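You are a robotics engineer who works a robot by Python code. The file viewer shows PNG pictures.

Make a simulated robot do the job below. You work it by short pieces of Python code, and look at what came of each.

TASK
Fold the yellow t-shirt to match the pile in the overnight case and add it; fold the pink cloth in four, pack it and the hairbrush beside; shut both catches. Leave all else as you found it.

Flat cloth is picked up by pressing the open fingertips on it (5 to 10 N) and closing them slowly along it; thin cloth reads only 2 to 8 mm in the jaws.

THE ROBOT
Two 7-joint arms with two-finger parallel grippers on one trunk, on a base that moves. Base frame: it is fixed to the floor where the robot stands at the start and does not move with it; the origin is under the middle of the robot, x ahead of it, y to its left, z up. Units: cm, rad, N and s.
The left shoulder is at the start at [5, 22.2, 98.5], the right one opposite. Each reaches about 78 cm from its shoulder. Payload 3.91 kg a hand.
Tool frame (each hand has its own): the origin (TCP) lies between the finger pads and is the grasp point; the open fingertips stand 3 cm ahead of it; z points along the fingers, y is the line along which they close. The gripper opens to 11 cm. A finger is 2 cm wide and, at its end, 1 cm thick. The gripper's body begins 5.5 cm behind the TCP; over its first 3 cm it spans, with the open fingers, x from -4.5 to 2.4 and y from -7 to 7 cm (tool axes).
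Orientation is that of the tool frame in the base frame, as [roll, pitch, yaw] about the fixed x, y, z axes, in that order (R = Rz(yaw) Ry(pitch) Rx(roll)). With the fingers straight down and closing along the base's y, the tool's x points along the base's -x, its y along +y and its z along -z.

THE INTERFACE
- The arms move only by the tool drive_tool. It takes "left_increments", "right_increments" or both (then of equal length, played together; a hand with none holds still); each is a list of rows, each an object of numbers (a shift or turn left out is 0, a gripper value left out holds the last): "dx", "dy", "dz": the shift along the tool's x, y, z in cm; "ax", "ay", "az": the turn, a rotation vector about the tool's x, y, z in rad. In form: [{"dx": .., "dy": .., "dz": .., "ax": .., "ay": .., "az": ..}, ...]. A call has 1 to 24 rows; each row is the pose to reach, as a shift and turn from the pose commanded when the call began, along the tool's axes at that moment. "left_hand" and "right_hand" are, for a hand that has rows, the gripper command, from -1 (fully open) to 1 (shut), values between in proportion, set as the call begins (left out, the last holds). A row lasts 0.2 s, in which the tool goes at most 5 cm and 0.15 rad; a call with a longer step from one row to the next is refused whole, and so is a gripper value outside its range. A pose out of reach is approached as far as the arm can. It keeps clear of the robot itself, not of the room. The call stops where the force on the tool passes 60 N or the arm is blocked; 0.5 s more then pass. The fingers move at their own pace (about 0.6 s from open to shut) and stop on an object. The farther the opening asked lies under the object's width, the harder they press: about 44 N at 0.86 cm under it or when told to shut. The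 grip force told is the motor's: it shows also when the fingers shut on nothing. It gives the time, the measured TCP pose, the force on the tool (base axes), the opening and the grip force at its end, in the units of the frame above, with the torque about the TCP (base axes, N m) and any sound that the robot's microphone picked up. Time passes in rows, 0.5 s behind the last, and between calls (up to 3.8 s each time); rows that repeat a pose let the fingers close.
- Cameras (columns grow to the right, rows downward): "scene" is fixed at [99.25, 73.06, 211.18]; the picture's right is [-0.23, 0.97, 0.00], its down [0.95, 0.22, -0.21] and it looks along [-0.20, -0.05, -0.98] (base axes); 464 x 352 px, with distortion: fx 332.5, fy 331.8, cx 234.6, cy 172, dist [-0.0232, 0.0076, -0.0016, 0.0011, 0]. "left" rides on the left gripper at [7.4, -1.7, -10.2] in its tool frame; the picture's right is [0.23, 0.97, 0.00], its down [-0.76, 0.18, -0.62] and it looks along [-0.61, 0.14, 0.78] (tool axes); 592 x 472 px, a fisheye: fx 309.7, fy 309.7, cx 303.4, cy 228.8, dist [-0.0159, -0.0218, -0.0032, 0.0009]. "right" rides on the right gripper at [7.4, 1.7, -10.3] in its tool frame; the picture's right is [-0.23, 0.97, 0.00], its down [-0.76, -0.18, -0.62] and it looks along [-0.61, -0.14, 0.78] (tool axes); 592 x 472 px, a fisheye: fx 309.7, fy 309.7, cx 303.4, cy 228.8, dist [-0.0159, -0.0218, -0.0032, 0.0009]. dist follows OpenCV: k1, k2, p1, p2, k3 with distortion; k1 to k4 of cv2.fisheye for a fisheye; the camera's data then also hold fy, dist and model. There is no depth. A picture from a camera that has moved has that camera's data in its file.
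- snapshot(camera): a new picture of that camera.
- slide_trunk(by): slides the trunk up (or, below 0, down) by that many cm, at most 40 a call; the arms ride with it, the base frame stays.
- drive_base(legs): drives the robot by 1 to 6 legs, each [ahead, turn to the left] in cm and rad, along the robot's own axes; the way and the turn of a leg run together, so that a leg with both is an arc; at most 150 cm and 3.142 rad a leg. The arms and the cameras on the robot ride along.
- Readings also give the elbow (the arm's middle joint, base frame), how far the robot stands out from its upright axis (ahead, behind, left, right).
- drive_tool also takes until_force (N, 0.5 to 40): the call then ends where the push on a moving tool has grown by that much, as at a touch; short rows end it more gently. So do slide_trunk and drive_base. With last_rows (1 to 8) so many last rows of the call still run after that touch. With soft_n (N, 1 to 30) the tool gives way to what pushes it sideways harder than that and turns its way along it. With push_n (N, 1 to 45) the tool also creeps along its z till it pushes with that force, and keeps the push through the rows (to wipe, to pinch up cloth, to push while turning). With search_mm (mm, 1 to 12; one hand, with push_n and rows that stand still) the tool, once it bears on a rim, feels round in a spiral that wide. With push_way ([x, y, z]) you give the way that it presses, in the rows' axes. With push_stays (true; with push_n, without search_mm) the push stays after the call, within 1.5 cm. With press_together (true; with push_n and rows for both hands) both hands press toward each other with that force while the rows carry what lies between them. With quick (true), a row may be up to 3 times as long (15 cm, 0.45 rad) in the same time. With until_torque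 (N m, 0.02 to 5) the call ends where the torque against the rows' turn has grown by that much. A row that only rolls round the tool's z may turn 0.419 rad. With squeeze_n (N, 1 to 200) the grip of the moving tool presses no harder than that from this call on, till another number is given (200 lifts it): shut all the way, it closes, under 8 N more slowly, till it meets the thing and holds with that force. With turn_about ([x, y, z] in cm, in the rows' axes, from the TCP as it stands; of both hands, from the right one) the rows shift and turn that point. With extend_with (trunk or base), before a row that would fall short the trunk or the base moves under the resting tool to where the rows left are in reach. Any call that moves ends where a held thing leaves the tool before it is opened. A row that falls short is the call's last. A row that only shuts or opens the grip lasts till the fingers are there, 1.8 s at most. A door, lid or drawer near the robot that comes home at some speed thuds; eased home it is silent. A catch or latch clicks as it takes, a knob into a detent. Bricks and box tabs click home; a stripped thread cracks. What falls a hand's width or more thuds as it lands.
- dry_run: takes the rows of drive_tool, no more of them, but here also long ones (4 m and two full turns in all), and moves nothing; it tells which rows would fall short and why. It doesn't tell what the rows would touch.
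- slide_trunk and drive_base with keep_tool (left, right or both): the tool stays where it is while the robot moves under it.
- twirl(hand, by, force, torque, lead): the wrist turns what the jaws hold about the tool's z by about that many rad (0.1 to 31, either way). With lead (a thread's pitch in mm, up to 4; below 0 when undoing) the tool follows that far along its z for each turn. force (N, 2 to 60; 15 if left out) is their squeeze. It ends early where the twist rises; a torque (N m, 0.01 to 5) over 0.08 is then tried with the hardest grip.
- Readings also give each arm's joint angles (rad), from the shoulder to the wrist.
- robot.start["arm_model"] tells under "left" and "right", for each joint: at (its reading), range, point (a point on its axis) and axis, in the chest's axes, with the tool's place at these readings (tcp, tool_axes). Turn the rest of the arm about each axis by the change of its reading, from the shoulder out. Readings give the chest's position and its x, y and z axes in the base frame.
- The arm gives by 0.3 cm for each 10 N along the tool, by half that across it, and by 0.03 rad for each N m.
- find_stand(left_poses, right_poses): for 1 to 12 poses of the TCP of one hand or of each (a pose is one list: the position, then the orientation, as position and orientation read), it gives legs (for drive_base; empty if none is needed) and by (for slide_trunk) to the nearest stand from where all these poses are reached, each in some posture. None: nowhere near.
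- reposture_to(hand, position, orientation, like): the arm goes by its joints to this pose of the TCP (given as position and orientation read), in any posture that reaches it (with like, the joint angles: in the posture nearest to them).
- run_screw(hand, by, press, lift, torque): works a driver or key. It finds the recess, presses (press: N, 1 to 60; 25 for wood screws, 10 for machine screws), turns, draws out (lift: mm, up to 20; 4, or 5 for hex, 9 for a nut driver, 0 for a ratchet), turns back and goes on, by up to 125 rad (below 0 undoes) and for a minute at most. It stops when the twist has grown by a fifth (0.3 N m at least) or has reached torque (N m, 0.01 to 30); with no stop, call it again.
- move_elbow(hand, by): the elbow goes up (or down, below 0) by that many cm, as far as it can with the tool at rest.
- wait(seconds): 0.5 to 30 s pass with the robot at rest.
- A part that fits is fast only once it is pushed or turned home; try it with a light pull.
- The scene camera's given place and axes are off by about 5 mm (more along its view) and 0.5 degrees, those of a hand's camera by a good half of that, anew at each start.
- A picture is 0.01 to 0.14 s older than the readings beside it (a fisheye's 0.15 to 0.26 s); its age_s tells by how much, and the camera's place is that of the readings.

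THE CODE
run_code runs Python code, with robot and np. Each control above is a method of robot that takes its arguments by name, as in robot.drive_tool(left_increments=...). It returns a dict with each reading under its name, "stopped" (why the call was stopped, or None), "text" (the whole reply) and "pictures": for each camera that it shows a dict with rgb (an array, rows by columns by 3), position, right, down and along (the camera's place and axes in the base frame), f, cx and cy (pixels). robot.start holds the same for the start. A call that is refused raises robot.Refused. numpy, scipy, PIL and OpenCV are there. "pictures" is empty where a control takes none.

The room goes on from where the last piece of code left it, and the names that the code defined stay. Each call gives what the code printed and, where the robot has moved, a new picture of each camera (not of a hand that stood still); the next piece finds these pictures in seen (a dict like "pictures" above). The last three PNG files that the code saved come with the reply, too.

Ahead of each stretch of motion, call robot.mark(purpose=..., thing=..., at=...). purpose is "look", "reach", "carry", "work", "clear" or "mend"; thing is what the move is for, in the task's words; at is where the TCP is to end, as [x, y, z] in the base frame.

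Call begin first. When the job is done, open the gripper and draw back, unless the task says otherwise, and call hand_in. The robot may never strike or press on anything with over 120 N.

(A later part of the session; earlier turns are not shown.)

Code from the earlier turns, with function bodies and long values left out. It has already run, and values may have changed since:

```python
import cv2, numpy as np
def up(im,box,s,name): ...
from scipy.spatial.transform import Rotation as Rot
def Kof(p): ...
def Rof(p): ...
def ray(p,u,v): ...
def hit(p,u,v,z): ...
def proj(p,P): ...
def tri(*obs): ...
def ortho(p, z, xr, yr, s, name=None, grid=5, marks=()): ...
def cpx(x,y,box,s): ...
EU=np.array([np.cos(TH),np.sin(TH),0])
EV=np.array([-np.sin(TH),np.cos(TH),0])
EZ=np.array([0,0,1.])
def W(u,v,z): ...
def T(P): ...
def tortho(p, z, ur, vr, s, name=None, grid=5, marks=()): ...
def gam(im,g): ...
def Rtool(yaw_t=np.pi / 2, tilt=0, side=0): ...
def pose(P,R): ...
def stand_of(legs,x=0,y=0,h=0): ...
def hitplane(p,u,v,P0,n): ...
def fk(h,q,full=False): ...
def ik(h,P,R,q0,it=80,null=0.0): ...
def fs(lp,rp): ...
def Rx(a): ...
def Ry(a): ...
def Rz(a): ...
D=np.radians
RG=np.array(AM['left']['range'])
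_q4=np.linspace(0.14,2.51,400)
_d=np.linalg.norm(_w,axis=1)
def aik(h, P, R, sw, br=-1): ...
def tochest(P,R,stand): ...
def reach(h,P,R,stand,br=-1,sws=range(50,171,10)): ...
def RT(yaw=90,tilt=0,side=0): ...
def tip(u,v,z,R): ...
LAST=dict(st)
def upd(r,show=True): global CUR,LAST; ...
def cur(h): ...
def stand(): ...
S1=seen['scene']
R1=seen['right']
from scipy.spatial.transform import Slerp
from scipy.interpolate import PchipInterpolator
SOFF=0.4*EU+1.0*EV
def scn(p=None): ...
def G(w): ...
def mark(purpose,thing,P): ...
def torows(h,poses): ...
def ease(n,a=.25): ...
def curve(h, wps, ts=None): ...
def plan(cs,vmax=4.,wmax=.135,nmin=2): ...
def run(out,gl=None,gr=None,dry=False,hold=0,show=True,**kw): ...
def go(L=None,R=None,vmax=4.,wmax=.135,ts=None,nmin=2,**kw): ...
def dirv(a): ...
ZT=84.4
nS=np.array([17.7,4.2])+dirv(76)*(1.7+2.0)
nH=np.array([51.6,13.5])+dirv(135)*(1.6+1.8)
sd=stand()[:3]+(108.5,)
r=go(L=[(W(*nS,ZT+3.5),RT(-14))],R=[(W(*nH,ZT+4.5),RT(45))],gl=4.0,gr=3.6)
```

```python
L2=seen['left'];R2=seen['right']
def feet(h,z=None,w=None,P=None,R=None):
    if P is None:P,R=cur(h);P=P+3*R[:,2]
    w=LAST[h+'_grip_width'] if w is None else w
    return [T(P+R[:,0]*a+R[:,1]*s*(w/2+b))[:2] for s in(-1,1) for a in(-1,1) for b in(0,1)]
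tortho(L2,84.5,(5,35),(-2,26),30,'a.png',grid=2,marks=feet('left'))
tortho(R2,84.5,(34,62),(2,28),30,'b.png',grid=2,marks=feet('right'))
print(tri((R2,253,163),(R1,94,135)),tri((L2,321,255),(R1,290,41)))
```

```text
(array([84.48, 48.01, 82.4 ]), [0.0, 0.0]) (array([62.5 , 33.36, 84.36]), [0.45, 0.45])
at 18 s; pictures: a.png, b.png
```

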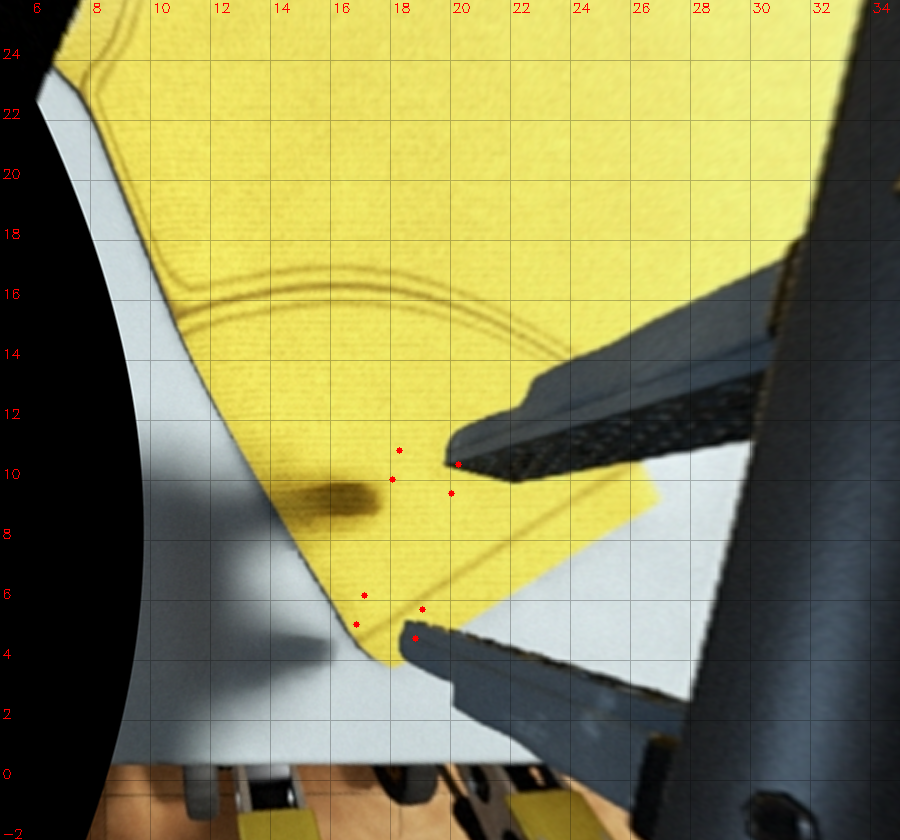

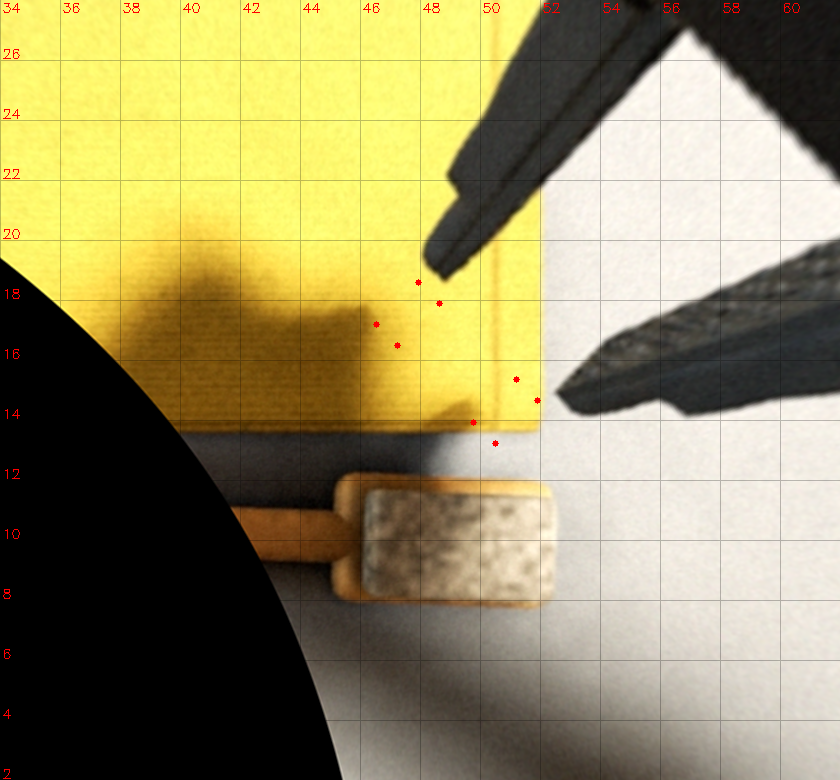

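```python
nS=np.array([18.7,7.7]);nH=np.array([49.35,16.05])
mark('reach','yellow t-shirt',W(*nS,ZT+3))
go(L=[(W(*nS,85.1),RT(-14))],R=[(W(*nH,85.1),RT(45))],vmax=1.5,show=False)
z0=[{'dz':0.0}]
r=upd(robot.drive_tool(left_increments=z0*5,right_increments=z0*5,push_n=7))
```

```text
t 20.7 stop: None | base [ 32.2 -24. ] 94.0 chest z 108.46
  left tips [18.68  7.69 84.47] F [-1.2 -0.9  0.7] w 3.98 g 0.0 elb [ -7.   2. 119.] q [-1.12  2.57  1.01  2.22  1.72 -1.12 -0.38]
  right tips [49.33 16.03 84.52] F [0.5 0.3 2.7] w 3.6 g 0.0 elb [ 74.   3. 116.] q [ 2.    0.84 -2.16  2.04 -1.42  1.21 -1.2 ]
  > left joints allow a turn about the tool's z of: [2.618, -3.316]
  > right joints allow a turn about the tool's z of: [4.189, -1.745]
at 21 s; pictures: scene, right, left
```

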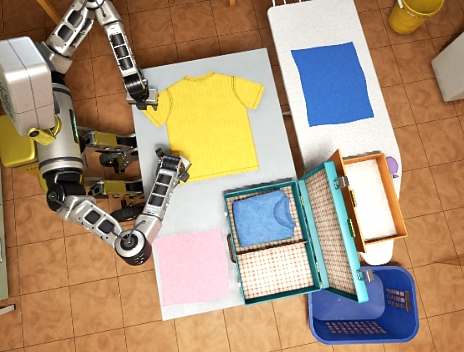

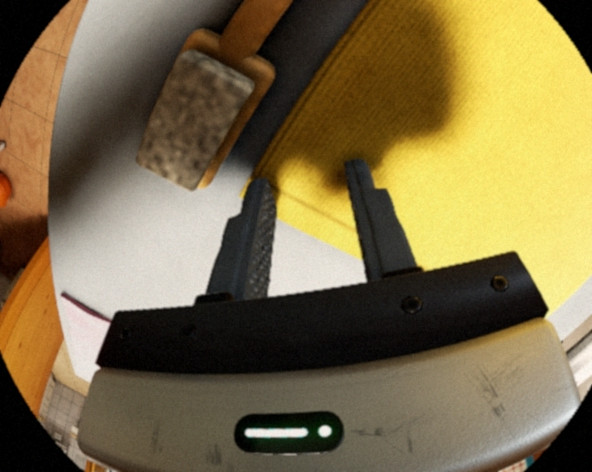

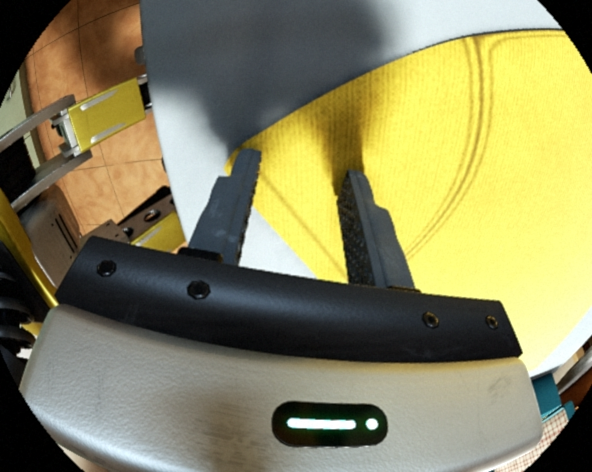

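```python
print(r['text'])
r=upd(robot.drive_tool(left_increments=z0*4,right_increments=z0*4,push_n=7,push_stays=True))
```

```text
time_s: 20.7
left_position: [55.64, 28.32, 87.47]
left_orientation: [3.14, 0.0, -2.963]
left_wrist_force: [-0.7, -1.3, 0.7]
left_mean force: [-0.69, -0.9, 1.0]
left_moment: [0.2, 0.12, 0.22]
left_grip_width: 3.98
left_grasp_force: 0.0
left_joint angles: [-1.115, 2.566, 1.012, 2.215, 1.716, -1.115, -0.38]
left_elbow: [34.6, 12.8, 118.9]
right_position: [80.26, 48.42, 87.52]
right_orientation: [3.14, -0.005, -1.937]
right_wrist_force: [0.3, 0.5, 2.7]
right_mean force: [0.41, 0.69, 2.04]
right_moment: [-0.31, 0.02, 0.13]
right_grip_width: 3.6
right_grasp_force: 0.0
right_joint angles: [2.0, 0.836, -2.161, 2.04, -1.421, 1.211, -1.199]
right_elbow: [107.5, 46.7, 116.29]
left joints allow a turn about the tool's z of: [2.618, -3.316]
right joints allow a turn about the tool's z of: [4.189, -1.745]
trunk travel left (down, up): [-32.7, 15.5]
robot x, y, heading: [80.87, 4.83, 2.059]
stands out: [45.0, 29.0, 44.0, 50.0]
chest position: [80.78, 4.7, 108.46]
chest axes: [[-0.4663, 0.8846, 0.0], [-0.8846, -0.4663, 0.0], [0.0, 0.0, 1.0]]
t 21.7 stop: None | base [ 32.2 -24. ] 94.0 chest z 108.48
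  left tips [18.7   7.7  84.21] F [-2.2 -1.8  9.3] w 3.98 g 0.0 elb [ -7.   2. 119.] q [-1.12  2.57  1.01  2.21  1.7  -1.11 -0.38]
  right tips [49.32 16.02 84.27] F [0.1 1.2 4.7] w 3.6 g 0.1 elb [ 73.   4. 116.] q [ 1.99  0.83 -2.16  2.04 -1.43  1.2  -1.2 ]
  > left joints allow a turn about the tool's z of: [2.618, -3.316]
  > right joints allow a turn about the tool's z of: [4.189, -1.745]
at 22 s; pictures: scene
```

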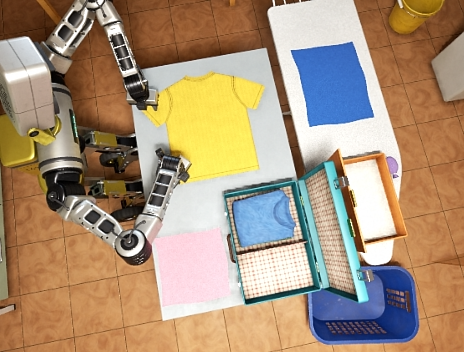

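```python
def shiftrows(h,vec,fr,dz=0):
    P,R=cur(h);return torows(h,[(P+vec*f-EZ*dz,R) for f in fr])
def uv(d):return d[0]*EU+d[1]*EV
mark('work','yellow t-shirt',W(*(nS+dirv(76)*1.5),ZT+3))
fr=[.25,.5,.75,1,1,1,1,1]
r=upd(robot.drive_tool(left_increments=shiftrows('left',uv(dirv(76))*1.5,fr),right_increments=shiftrows('right',uv(dirv(135))*1.4,fr,.12),left_hand=1,right_hand=1,push_n=7,squeeze_n=7))
```

```text
t 23.5 stop: None | base [ 32.2 -24. ] 94.0 chest z 108.46
  left tips [18.77  8.38 84.23] F [ 0.1 -1.2  4.9] w 1.63 g 0.9 elb [ -7.   2. 119.] q [-1.13  2.57  1.01  2.18  1.72 -1.11 -0.41]
  right tips [48.56 16.8  84.23] F [-1.4 -1.6  7.6] w 1.27 g 0.7 elb [ 73.   4. 116.] q [ 1.98  0.8  -2.15  2.01 -1.43  1.2  -1.19]
  > left hand out of reach, approached as far as the arm can: row 3 (row 3: joint 1, 2 at its end (1 is at the shoulder); short by 0.4 cm and 0.0 rad)
  > left joints allow a turn about the tool's z of: [2.443, -3.316]
  > right joints allow a turn about the tool's z of: [4.189, -1.745]
at 24 s; pictures: scene, right, left
```

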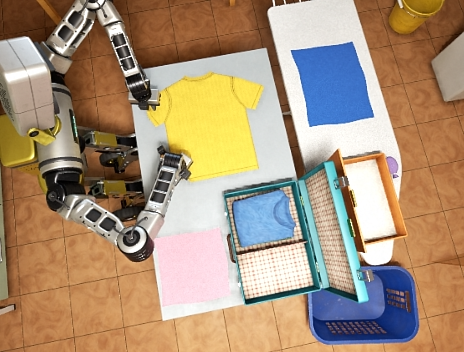

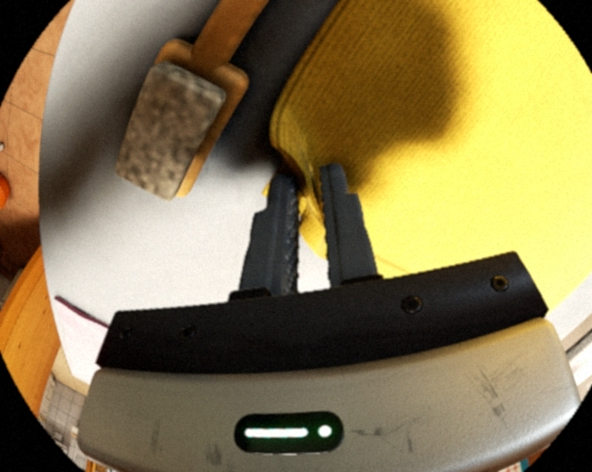

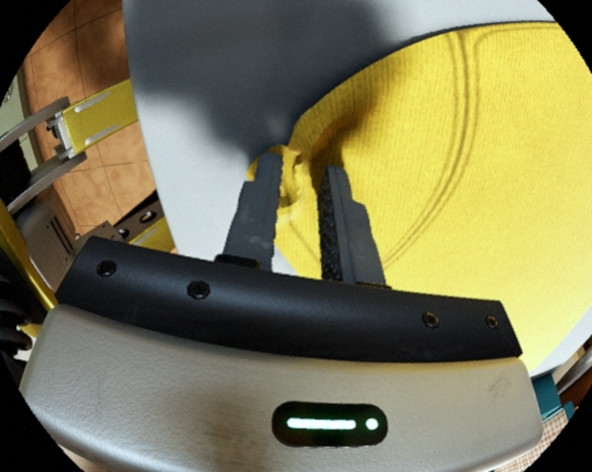

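```python
def snap(c):
    r=robot.snapshot(camera=c);upd(r,show=False) if 'left_position' in r else None
    return r['pictures'][c]
Ls=snap('left');Rs_=snap('right');print(LAST['left_grip_width'],LAST['right_grip_width'],LAST['left_grasp_force'],LAST['time_s'])
up(gam(Ls['rgb'],.8),(200,90,400,290),5,'a.png');up(gam(Rs_['rgb'],.8),(200,90,400,290),5,'b.png')
def aik(h,P,R,sw,br=-1,sb=0):
    s=1 if h=='left' else -1
    S=np.array([5,22.2*s,0]);Wc=P-19*R[:,2];d=Wc-S;L=np.linalg.norm(d)
    if L>_d[0] or L<_d[-1]:return None
    q4=np.interp(-L,-_d,_q4);w=np.array([2,0,-29.8])+Ry(-q4)@np.array([-2,0,-28.8])
    a0=w/np.linalg.norm(w);b0=np.cross([0,1,0],a0)
    a=d/L;dn=np.array([0,0,-1.]);dn=dn-a*(dn@a);dn/=np.linalg.norm(dn);out=np.cross(a,dn)*s
    b=dn*np.cos(sw)+out*np.sin(sw)
    if b0@np.array([2,0,-29.8])<0 and q4>.2:b0=-b0
    Rs=np.c_[a,b,np.cross(a,b)]@np.c_[a0,b0,np.cross(a0,b0)].T
    e=Rot.from_matrix(Rs).as_euler('YXZ')
    Rw=(Rs@Ry(-q4)).T@R@np.diag([-1.,1,-1]);f=Rot.from_matrix(Rw).as_euler('ZYZ')
    wr=lambda x:(x+np.pi)%(2*np.pi)-np.pi
    if br>0:f=np.array([f[0]+np.pi,-f[1],f[2]+np.pi])
    ee=e if sb==0 else np.array([e[0]+np.pi,np.pi-e[1],e[2]+np.pi])
    q=wr(np.array([-ee[0],s*ee[1],s*ee[2],q4,s*f[0],-f[1],s*f[2]]))
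    return q,np.minimum(q-RG[:,0],RG[:,1]-q).min(),S+Rs@np.array([2,0,-29.8]),L
def reach(h,P,R,stand,br=-1,sb=0,sws=range(50,171,5)):
    p,r=tochest(P,R,stand);o=[(aik(h,p,r,D(s),br,sb),s) for s in sws];o=[(x[1],s,x) for x,s in o if x]
    if not o:return 'far/near %.1f'%np.linalg.norm(p-19*r[:,2]-np.array([5,22.2 if h=='left' else -22.2,0]))
    m,s,x=max(o,key=lambda t:t[0]);ok=[t[1] for t in o if t[0]>.03]
    return 'm%.2f L%.0f sw%s q%s'%(m,x[3],(min(ok),max(ok)) if ok else None,x[0].round(1))
for hd in(94,78,74,70):
    sd=(32.2,-24,hd,108.5);print(hd)
    for u,v,z,y in[(18.8,8.4,84.3,-14),(18.8,9.6,89,-12),(18.8,15,94,-5),(18.8,21,95,0),(18.8,28,92,8),(18.8,33,86,14),(18.8,35,90,14)]:
        print('   ',v,reach('left',tip(u,v,z,RT(y)),RT(y),sd,-1,1))
```

```text
1.63 1.27 0.9 23.5
94
    8.4 m-0.01 L30 swNone q[-1.2  2.6  1.   2.2  1.7 -1.1 -0.4]
    9.6 m0.02 L32 swNone q[-1.1  2.5  1.1  2.1  1.9 -1.2 -0.5]
    15 m-0.00 L37 swNone q[-1.1  2.6  1.2  1.9  1.9 -1.4 -0.5]
    21 m-0.08 L43 swNone q[-1.2  2.6  1.3  1.6  1.9 -1.5 -0.6]
    28 m-0.22 L50 swNone q[-1.4  2.8  1.4  1.3  1.8 -1.6 -0.6]
    33 m-0.37 L54 swNone q[-1.5  2.9  1.4  0.9  1.7 -1.5 -0.7]
    35 m-0.46 L56 swNone q[-1.5  3.   1.6  0.7  1.6 -1.6 -0.8]
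78
    8.4 m0.08 L24 sw(110, 135) q[-1.1  2.2  0.9  2.4  1.6 -1.2 -0.2]
    9.6 m0.13 L25 sw(105, 135) q[-1.   2.1  1.1  2.4  1.8 -1.4 -0.3]
    15 m0.33 L31 sw(100, 135) q[-0.8  2.2  1.   2.2  1.9 -1.4 -0.4]
    21 m0.25 L37 sw(100, 135) q[-0.9  2.3  1.   1.9  2.  -1.4 -0.5]
    28 m0.13 L43 sw(110, 125) q[-1.   2.4  1.   1.6  2.  -1.3 -0.5]
    33 m0.01 L48 swNone q[-1.1  2.6  0.8  1.4  2.1 -1.2 -0.6]
    35 m-0.00 L50 swNone q[-1.2  2.6  0.9  1.2  2.  -1.3 -0.6]
74
    8.4 m0.02 L23 swNone q[-1.1  2.   0.9  2.5  1.5 -1.3 -0.2]
    9.6 m0.07 L24 sw(100, 140) q[-1.1  2.   1.1  2.4  1.7 -1.4 -0.3]
    15 m0.30 L30 sw(95, 140) q[-0.8  2.1  1.   2.2  1.9 -1.4 -0.3]
    21 m0.35 L36 sw(100, 135) q[-0.8  2.2  0.9  2.   2.  -1.4 -0.4]
    28 m0.21 L42 sw(105, 135) q[-0.9  2.4  0.8  1.7  2.  -1.3 -0.5]
    33 m0.07 L47 sw(125, 130) q[-1.1  2.5  0.7  1.4  2.  -1.2 -0.5]
    35 m0.07 L49 sw(120, 125) q[-1.   2.5  0.8  1.3  2.1 -1.3 -0.6]
70
    8.4 far/near 21.0
    9.6 m0.01 L22 swNone q[-1.1  1.9  1.2  2.5  1.7 -1.5 -0.2]
    15 m0.24 L28 sw(95, 140) q[-0.8  2.   1.   2.3  1.9 -1.5 -0.3]
    21 m0.45 L34 sw(95, 140) q[-0.7  2.1  0.8  2.   2.  -1.4 -0.4]
    28 m0.31 L40 sw(105, 140) q[-0.8  2.2  0.8  1.8  2.  -1.3 -0.5]
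    33 m0.16 L45 sw(120, 140) q[-1.   2.4  0.6  1.5  2.1 -1.1 -0.5]
    35 m0.17 L47 sw(115, 135) q[-1.   2.4  0.7  1.4  2.1 -1.2 -0.6]
at 24 s; pictures: a.png, b.png
```

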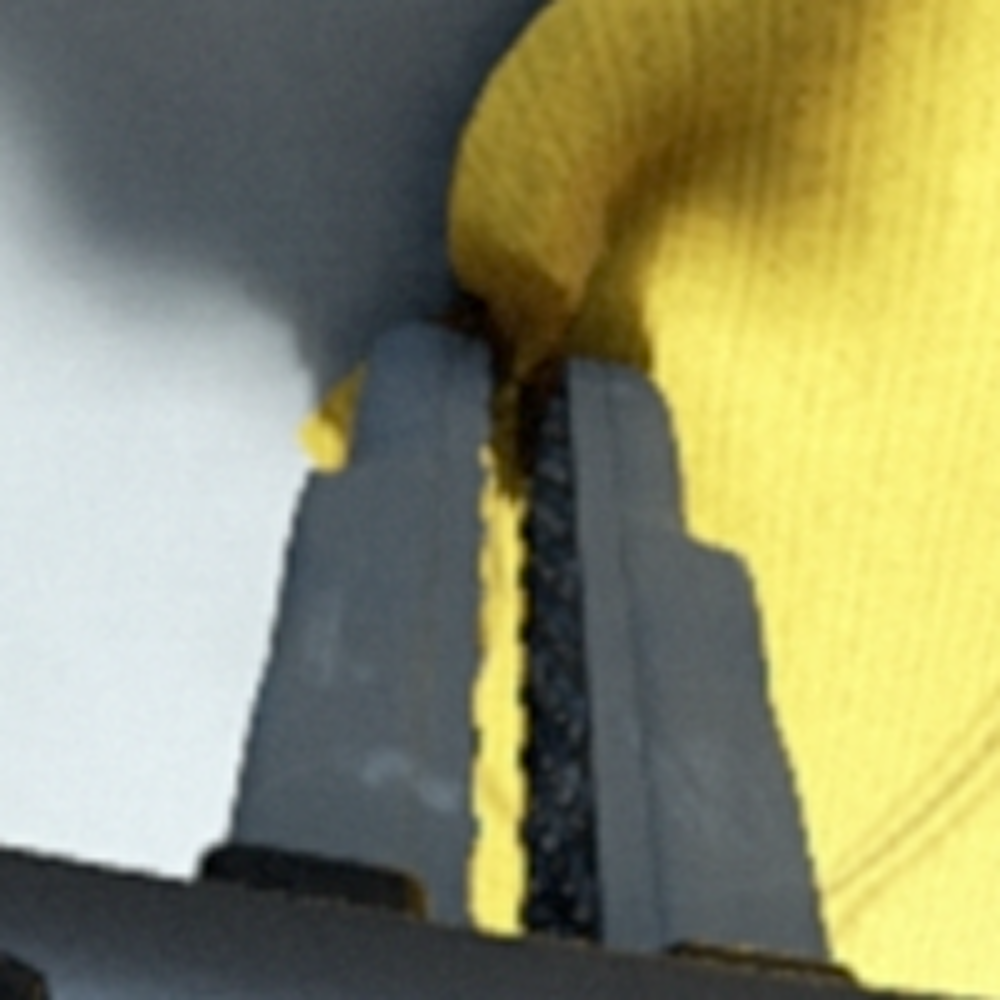

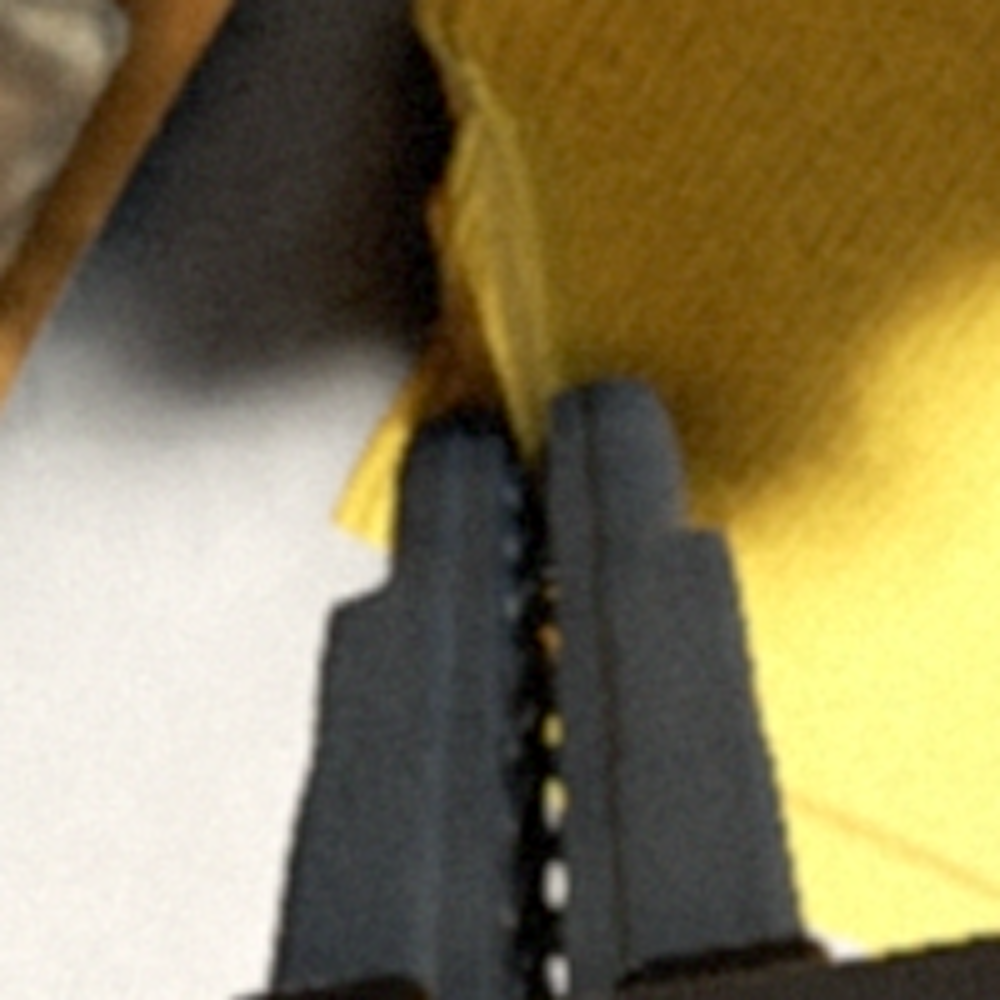

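```python
Lw=[(W(18.8,8.7,86.8),RT(-13)),(W(18.8,10.8,90.6),RT(-10))];Rw=[(W(48.6,16.9,85.5),RT(42)),(W(48.7,17.7,86.8),RT(25))]
d=go(L=Lw,R=Rw,vmax=1.5,ts=[.45,1],dry=True)
if 'every row' in d['text']:
    mark('work','yellow t-shirt',W(18.8,10.8,93.6))
    r=go(L=Lw,R=Rw,vmax=1.5,ts=[.45,1],gl=0,gr=0,squeeze_n=30)
```

```text
7 rows: every row is in reach
t 26.3 stop: None | base [ 32.2 -24. ] 94.0 chest z 108.52
  left tips [18.94 10.83 90.38] F [-2.2  0.2  1.8] w 0.24 g 28.3 elb [ -7.   1. 120.] q [-1.06  2.55  1.14  2.08  1.89 -1.27 -0.46]
  right tips [48.72 17.71 86.53] F [0.2 0.4 0.9] w 0.32 g 23.4 elb [ 73.   4. 117.] q [ 2.02  0.8  -2.13  1.96 -1.36  1.25 -0.9 ]
  > left joints allow a turn about the tool's z of: [2.443, -3.491]
  > right joints allow a turn about the tool's z of: [4.014, -2.094]
at 26 s; pictures: scene, right, left
```

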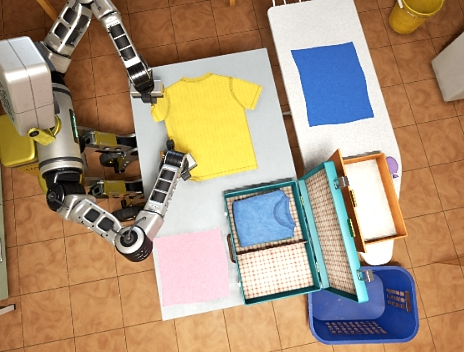

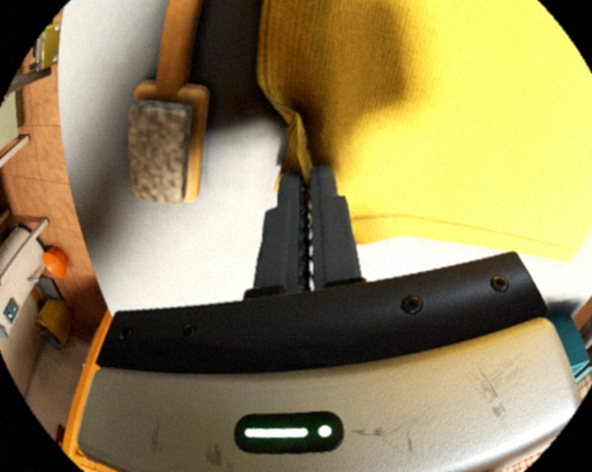

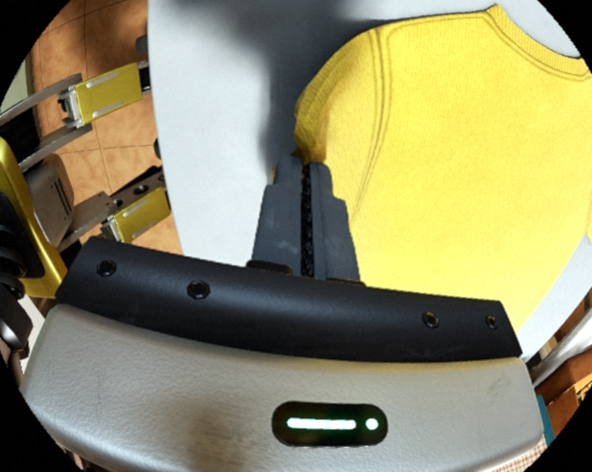

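```python
r=upd(robot.drive_base(legs=[[0,float(D(-22))]],keep_tool='both'))
tortho(scn(snap('scene')),84.3,(0,62),(-2,60),16,'a.png',grid=2)
```

```text
t 30.6 stop: None | base [ 31.9 -24. ] 71.7 chest z 108.53
  left tips [19.05 10.87 90.32] F [-2.4 -0.2  1. ] w 0.24 g 28.6 elb [ -9.   6. 117.] q [-0.85  1.99  0.96  2.42  1.79 -1.4  -0.26]
  right tips [48.88 17.61 86.52] F [1.7 0.1 1.6] w 0.32 g 23.9 elb [ 69.  -1. 117.] q [ 1.88  0.25 -1.97  1.56 -1.25  1.26 -1.13]
at 31 s; pictures: scene, a.png
```

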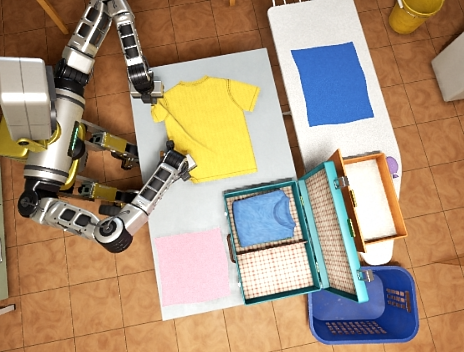

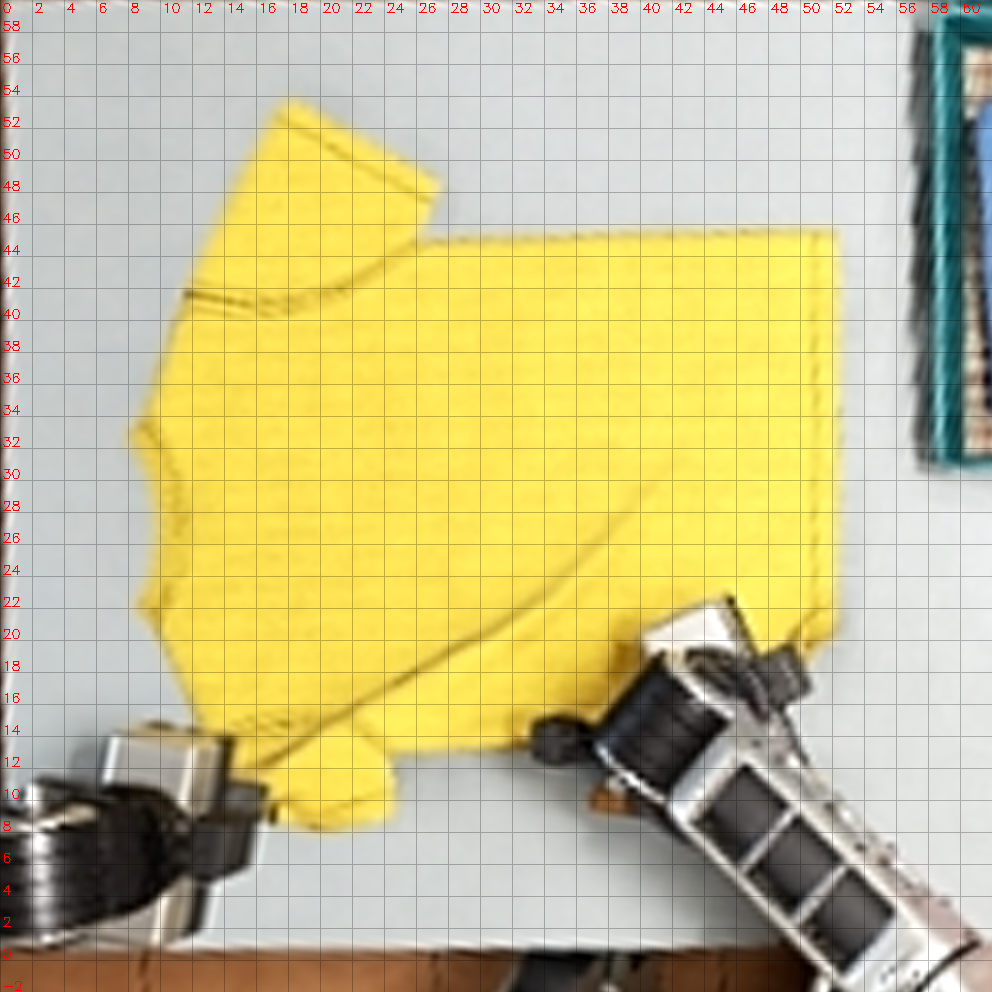

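```python
Lw=[(W(19.5,18,93.2),RT(-3)),(W(19.8,25.5,91.3),RT(8)),(W(20,30.3,86.0),RT(16))]
Rw=[(W(48.9,19.8,87.6),RT(0)),(W(48.9,22.2,87.2),RT(-24)),(W(48.9,23.9,85.7),RT(-43))]
ts=[.33,.67,1]
d=go(L=Lw,R=Rw,vmax=2.2,ts=ts,dry=True)
if 'every row' in d['text']:
    mark('work','yellow t-shirt',W(20,30.3,89))
    r=go(L=Lw,R=Rw,vmax=2.2,ts=ts)
    tortho(scn(snap('scene')),84.3,(0,62),(-2,60),16,'a.png',grid=2)
```

```text
14 rows: every row is in reach
t 34.1 stop: None | base [ 31.9 -24. ] 71.7 chest z 108.54
  left tips [19.99 30.31 85.97] F [-0.9  0.2 -0.4] w 0.23 g 28.2 elb [ -1.  13. 118.] q [-1.06  2.34  0.8   1.62  1.92 -1.19 -0.35]
  right tips [48.89 23.86 85.66] F [ 0.1 -1.2  1.7] w 0.32 g 23.5 elb [ 64.   1. 116.] q [ 1.84  0.08 -2.05  1.2  -1.13  1.26 -0.16]
  > left joints allow a turn about the tool's z of: [2.618, -3.491]
  > right joints allow a turn about the tool's z of: [3.316, -2.793]
at 34 s; pictures: scene, right, left, a.png
```

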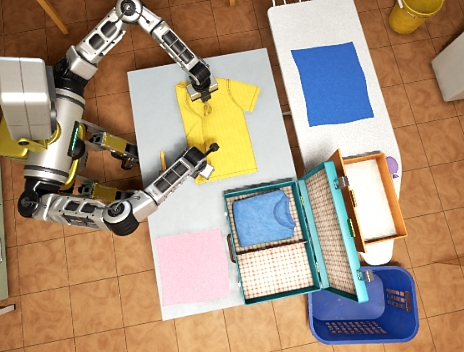

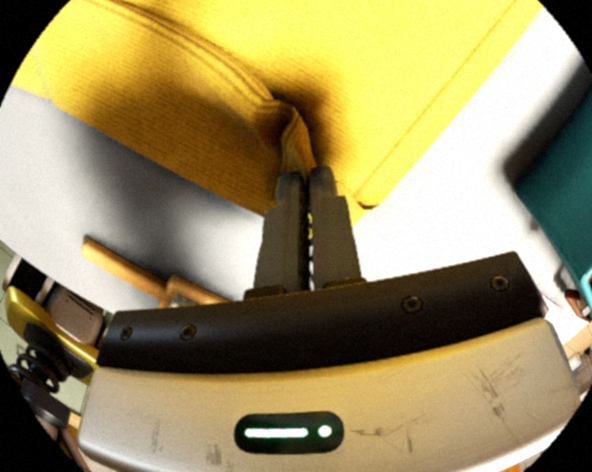

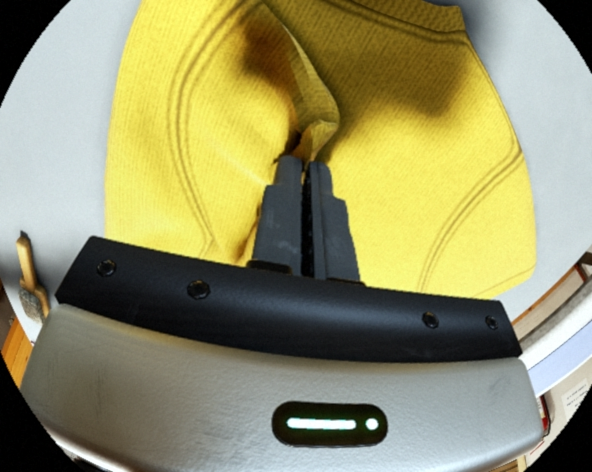

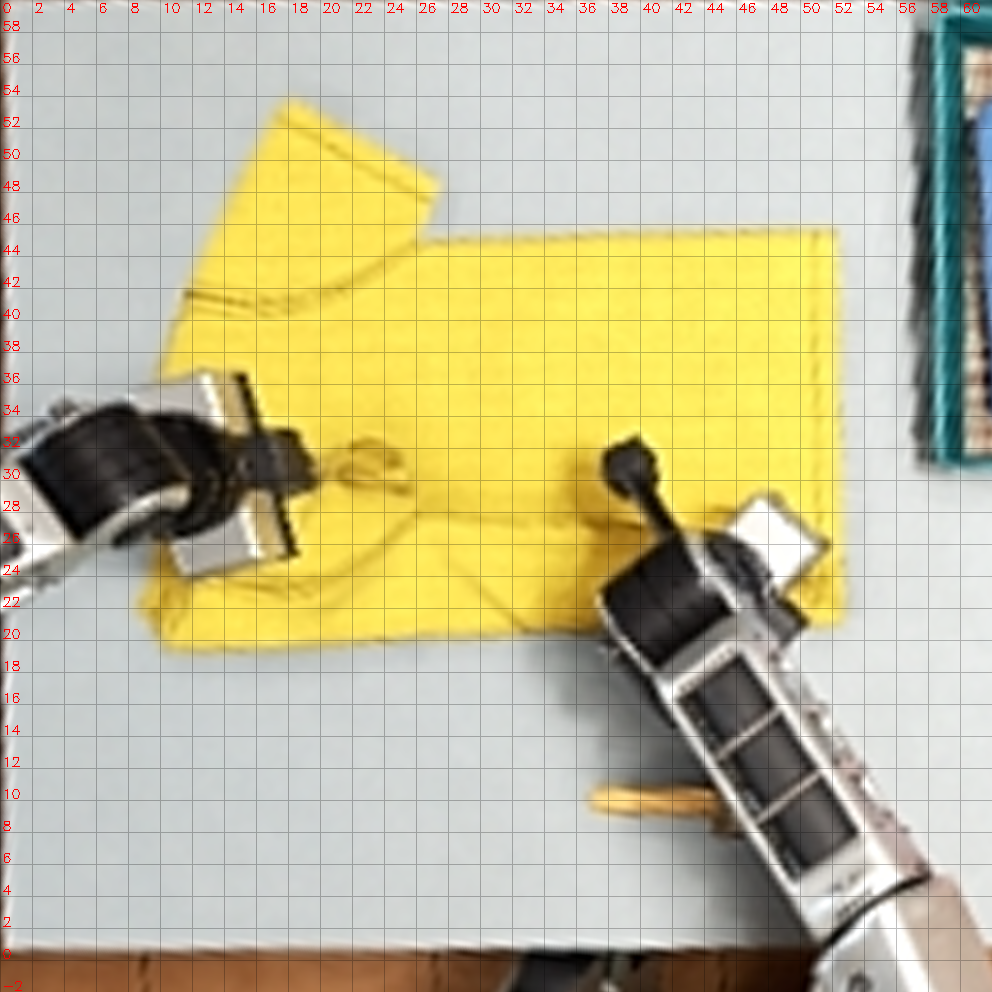

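```python
mark('clear','yellow t-shirt',W(19.5,32,97))
cs={'left':curve('left',[(W(19.9,31.8,86.8),RT(16)),(W(19.3,32.5,94),RT(16))],[.35,1]),'right':curve('right',[(W(49.3,24.6,86.6),RT(-43)),(W(49.3,25,94),RT(-30))],[.35,1])}
o=plan(cs,vmax=2.2);o={h:[cur(h)]*2+p for h,p in o.items()}
r=run(o,gl=3.6,gr=3.6)
tortho(scn(snap('scene')),84.3,(0,62),(-2,60),16,'a.png',grid=2)
up(seen['left']['rgb'],(100,0,500,300),3,'b.png')
```

```text
t 36.9 stop: None | base [ 31.9 -24. ] 71.7 chest z 108.58
  left tips [19.33 32.44 94.09] F [-1.  -1.4  0.4] w 3.63 g 0.0 elb [ -0.  12. 121.] q [-0.94  2.36  0.85  1.48  2.03 -1.38 -0.47]
  right tips [49.32 25.   94.09] F [ 0.8 -0.4  2.6] w 3.61 g 0.1 elb [ 64.   0. 119.] q [ 1.95  0.07 -1.97  1.09 -1.06  1.44 -0.46]
  > left joints allow a turn about the tool's z of: [2.443, -3.491]
  > right joints allow a turn about the tool's z of: [3.665, -2.618]
at 37 s; pictures: scene, right, left, a.png, b.png
```

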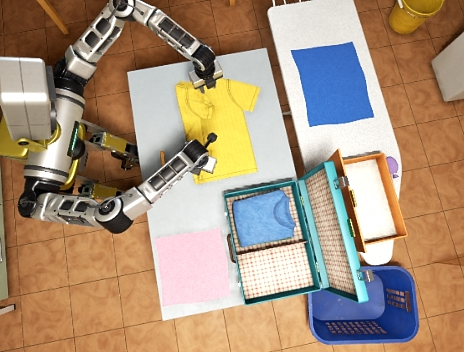

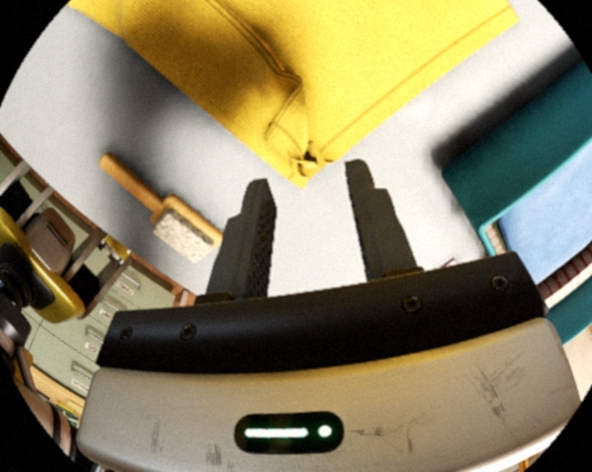

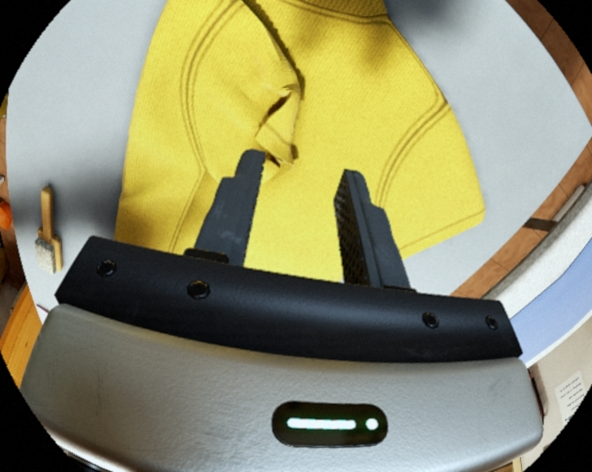

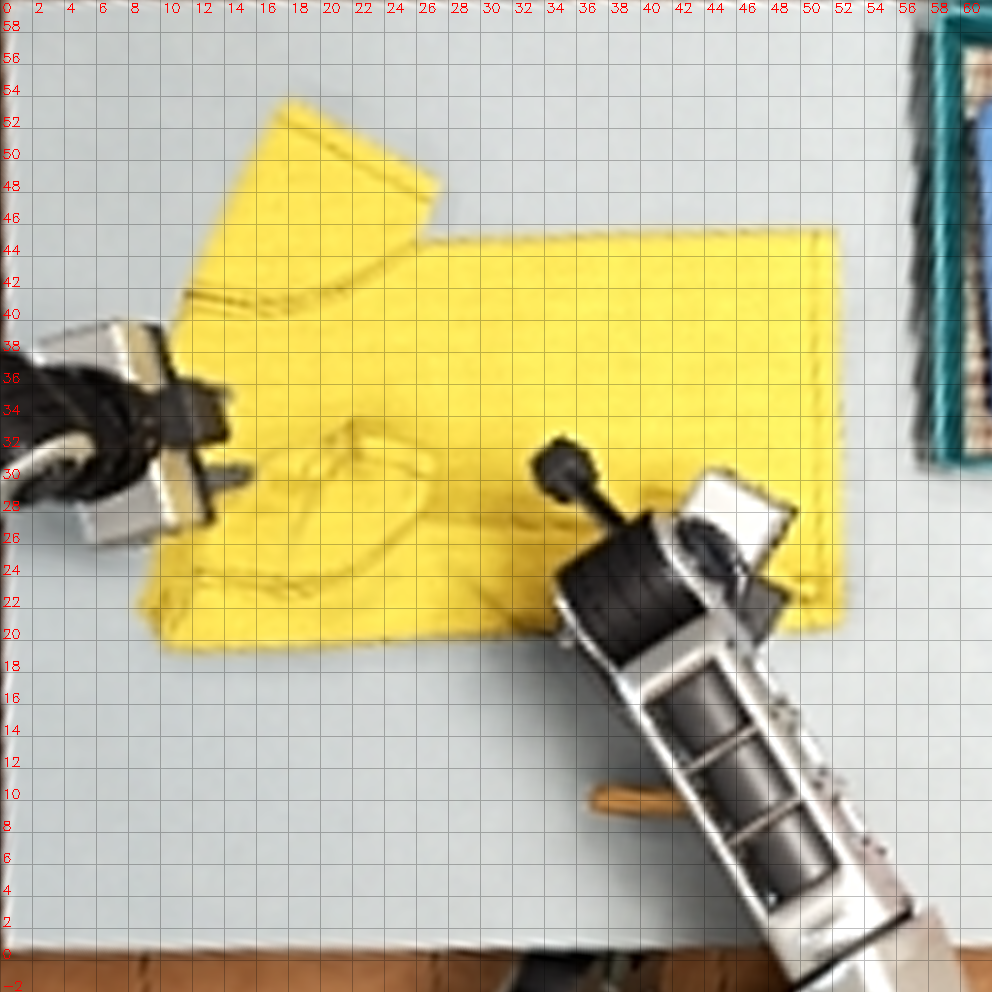

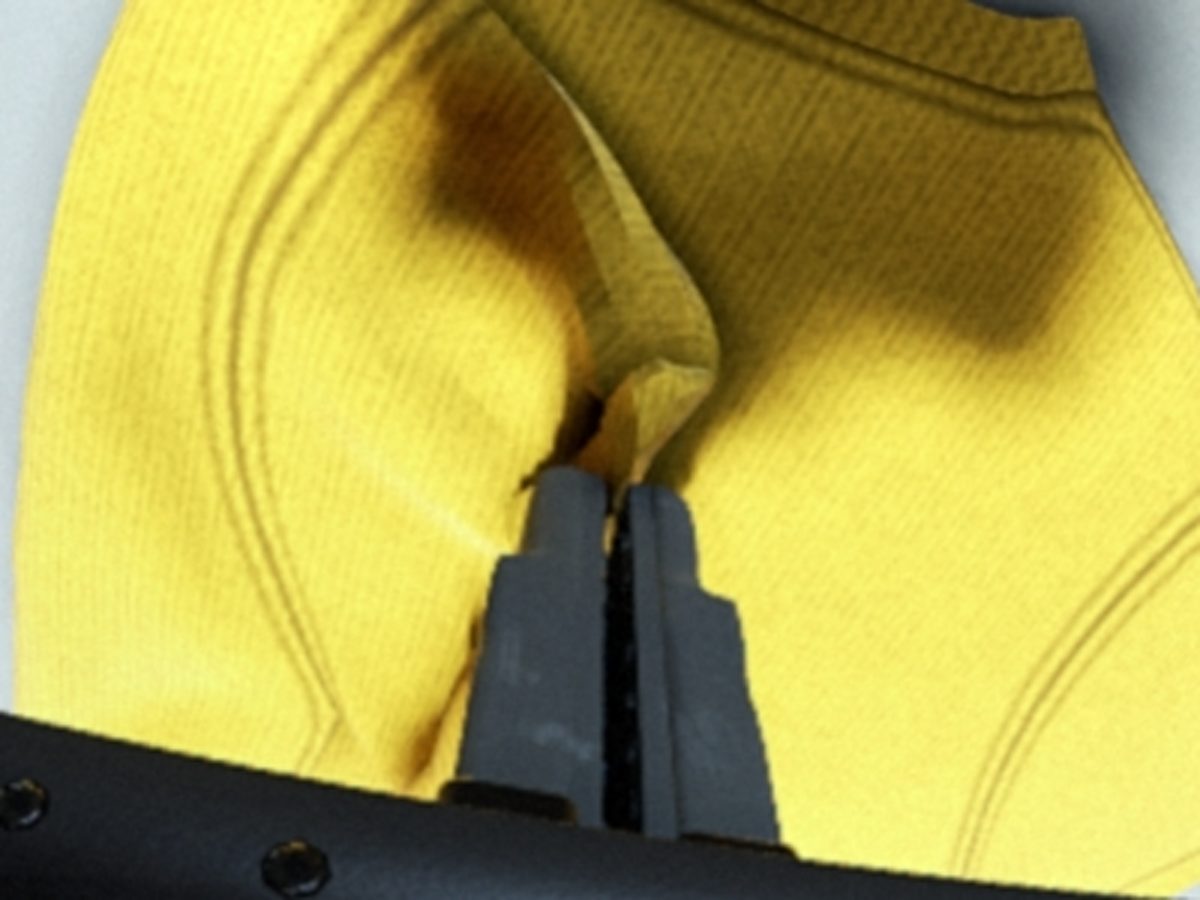

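```python
L3=seen['left'];R3=seen['right']
tortho(L3,84.7,(6,34),(16,58),25,'a.png',grid=2)
tortho(R3,84.7,(28,60),(14,50),28,'b.png',grid=2)
up(gam(R3['rgb'],1.4),(200,20,400,220),5,'c.png')
```

```text
at 37 s; pictures: a.png, b.png, c.png
```

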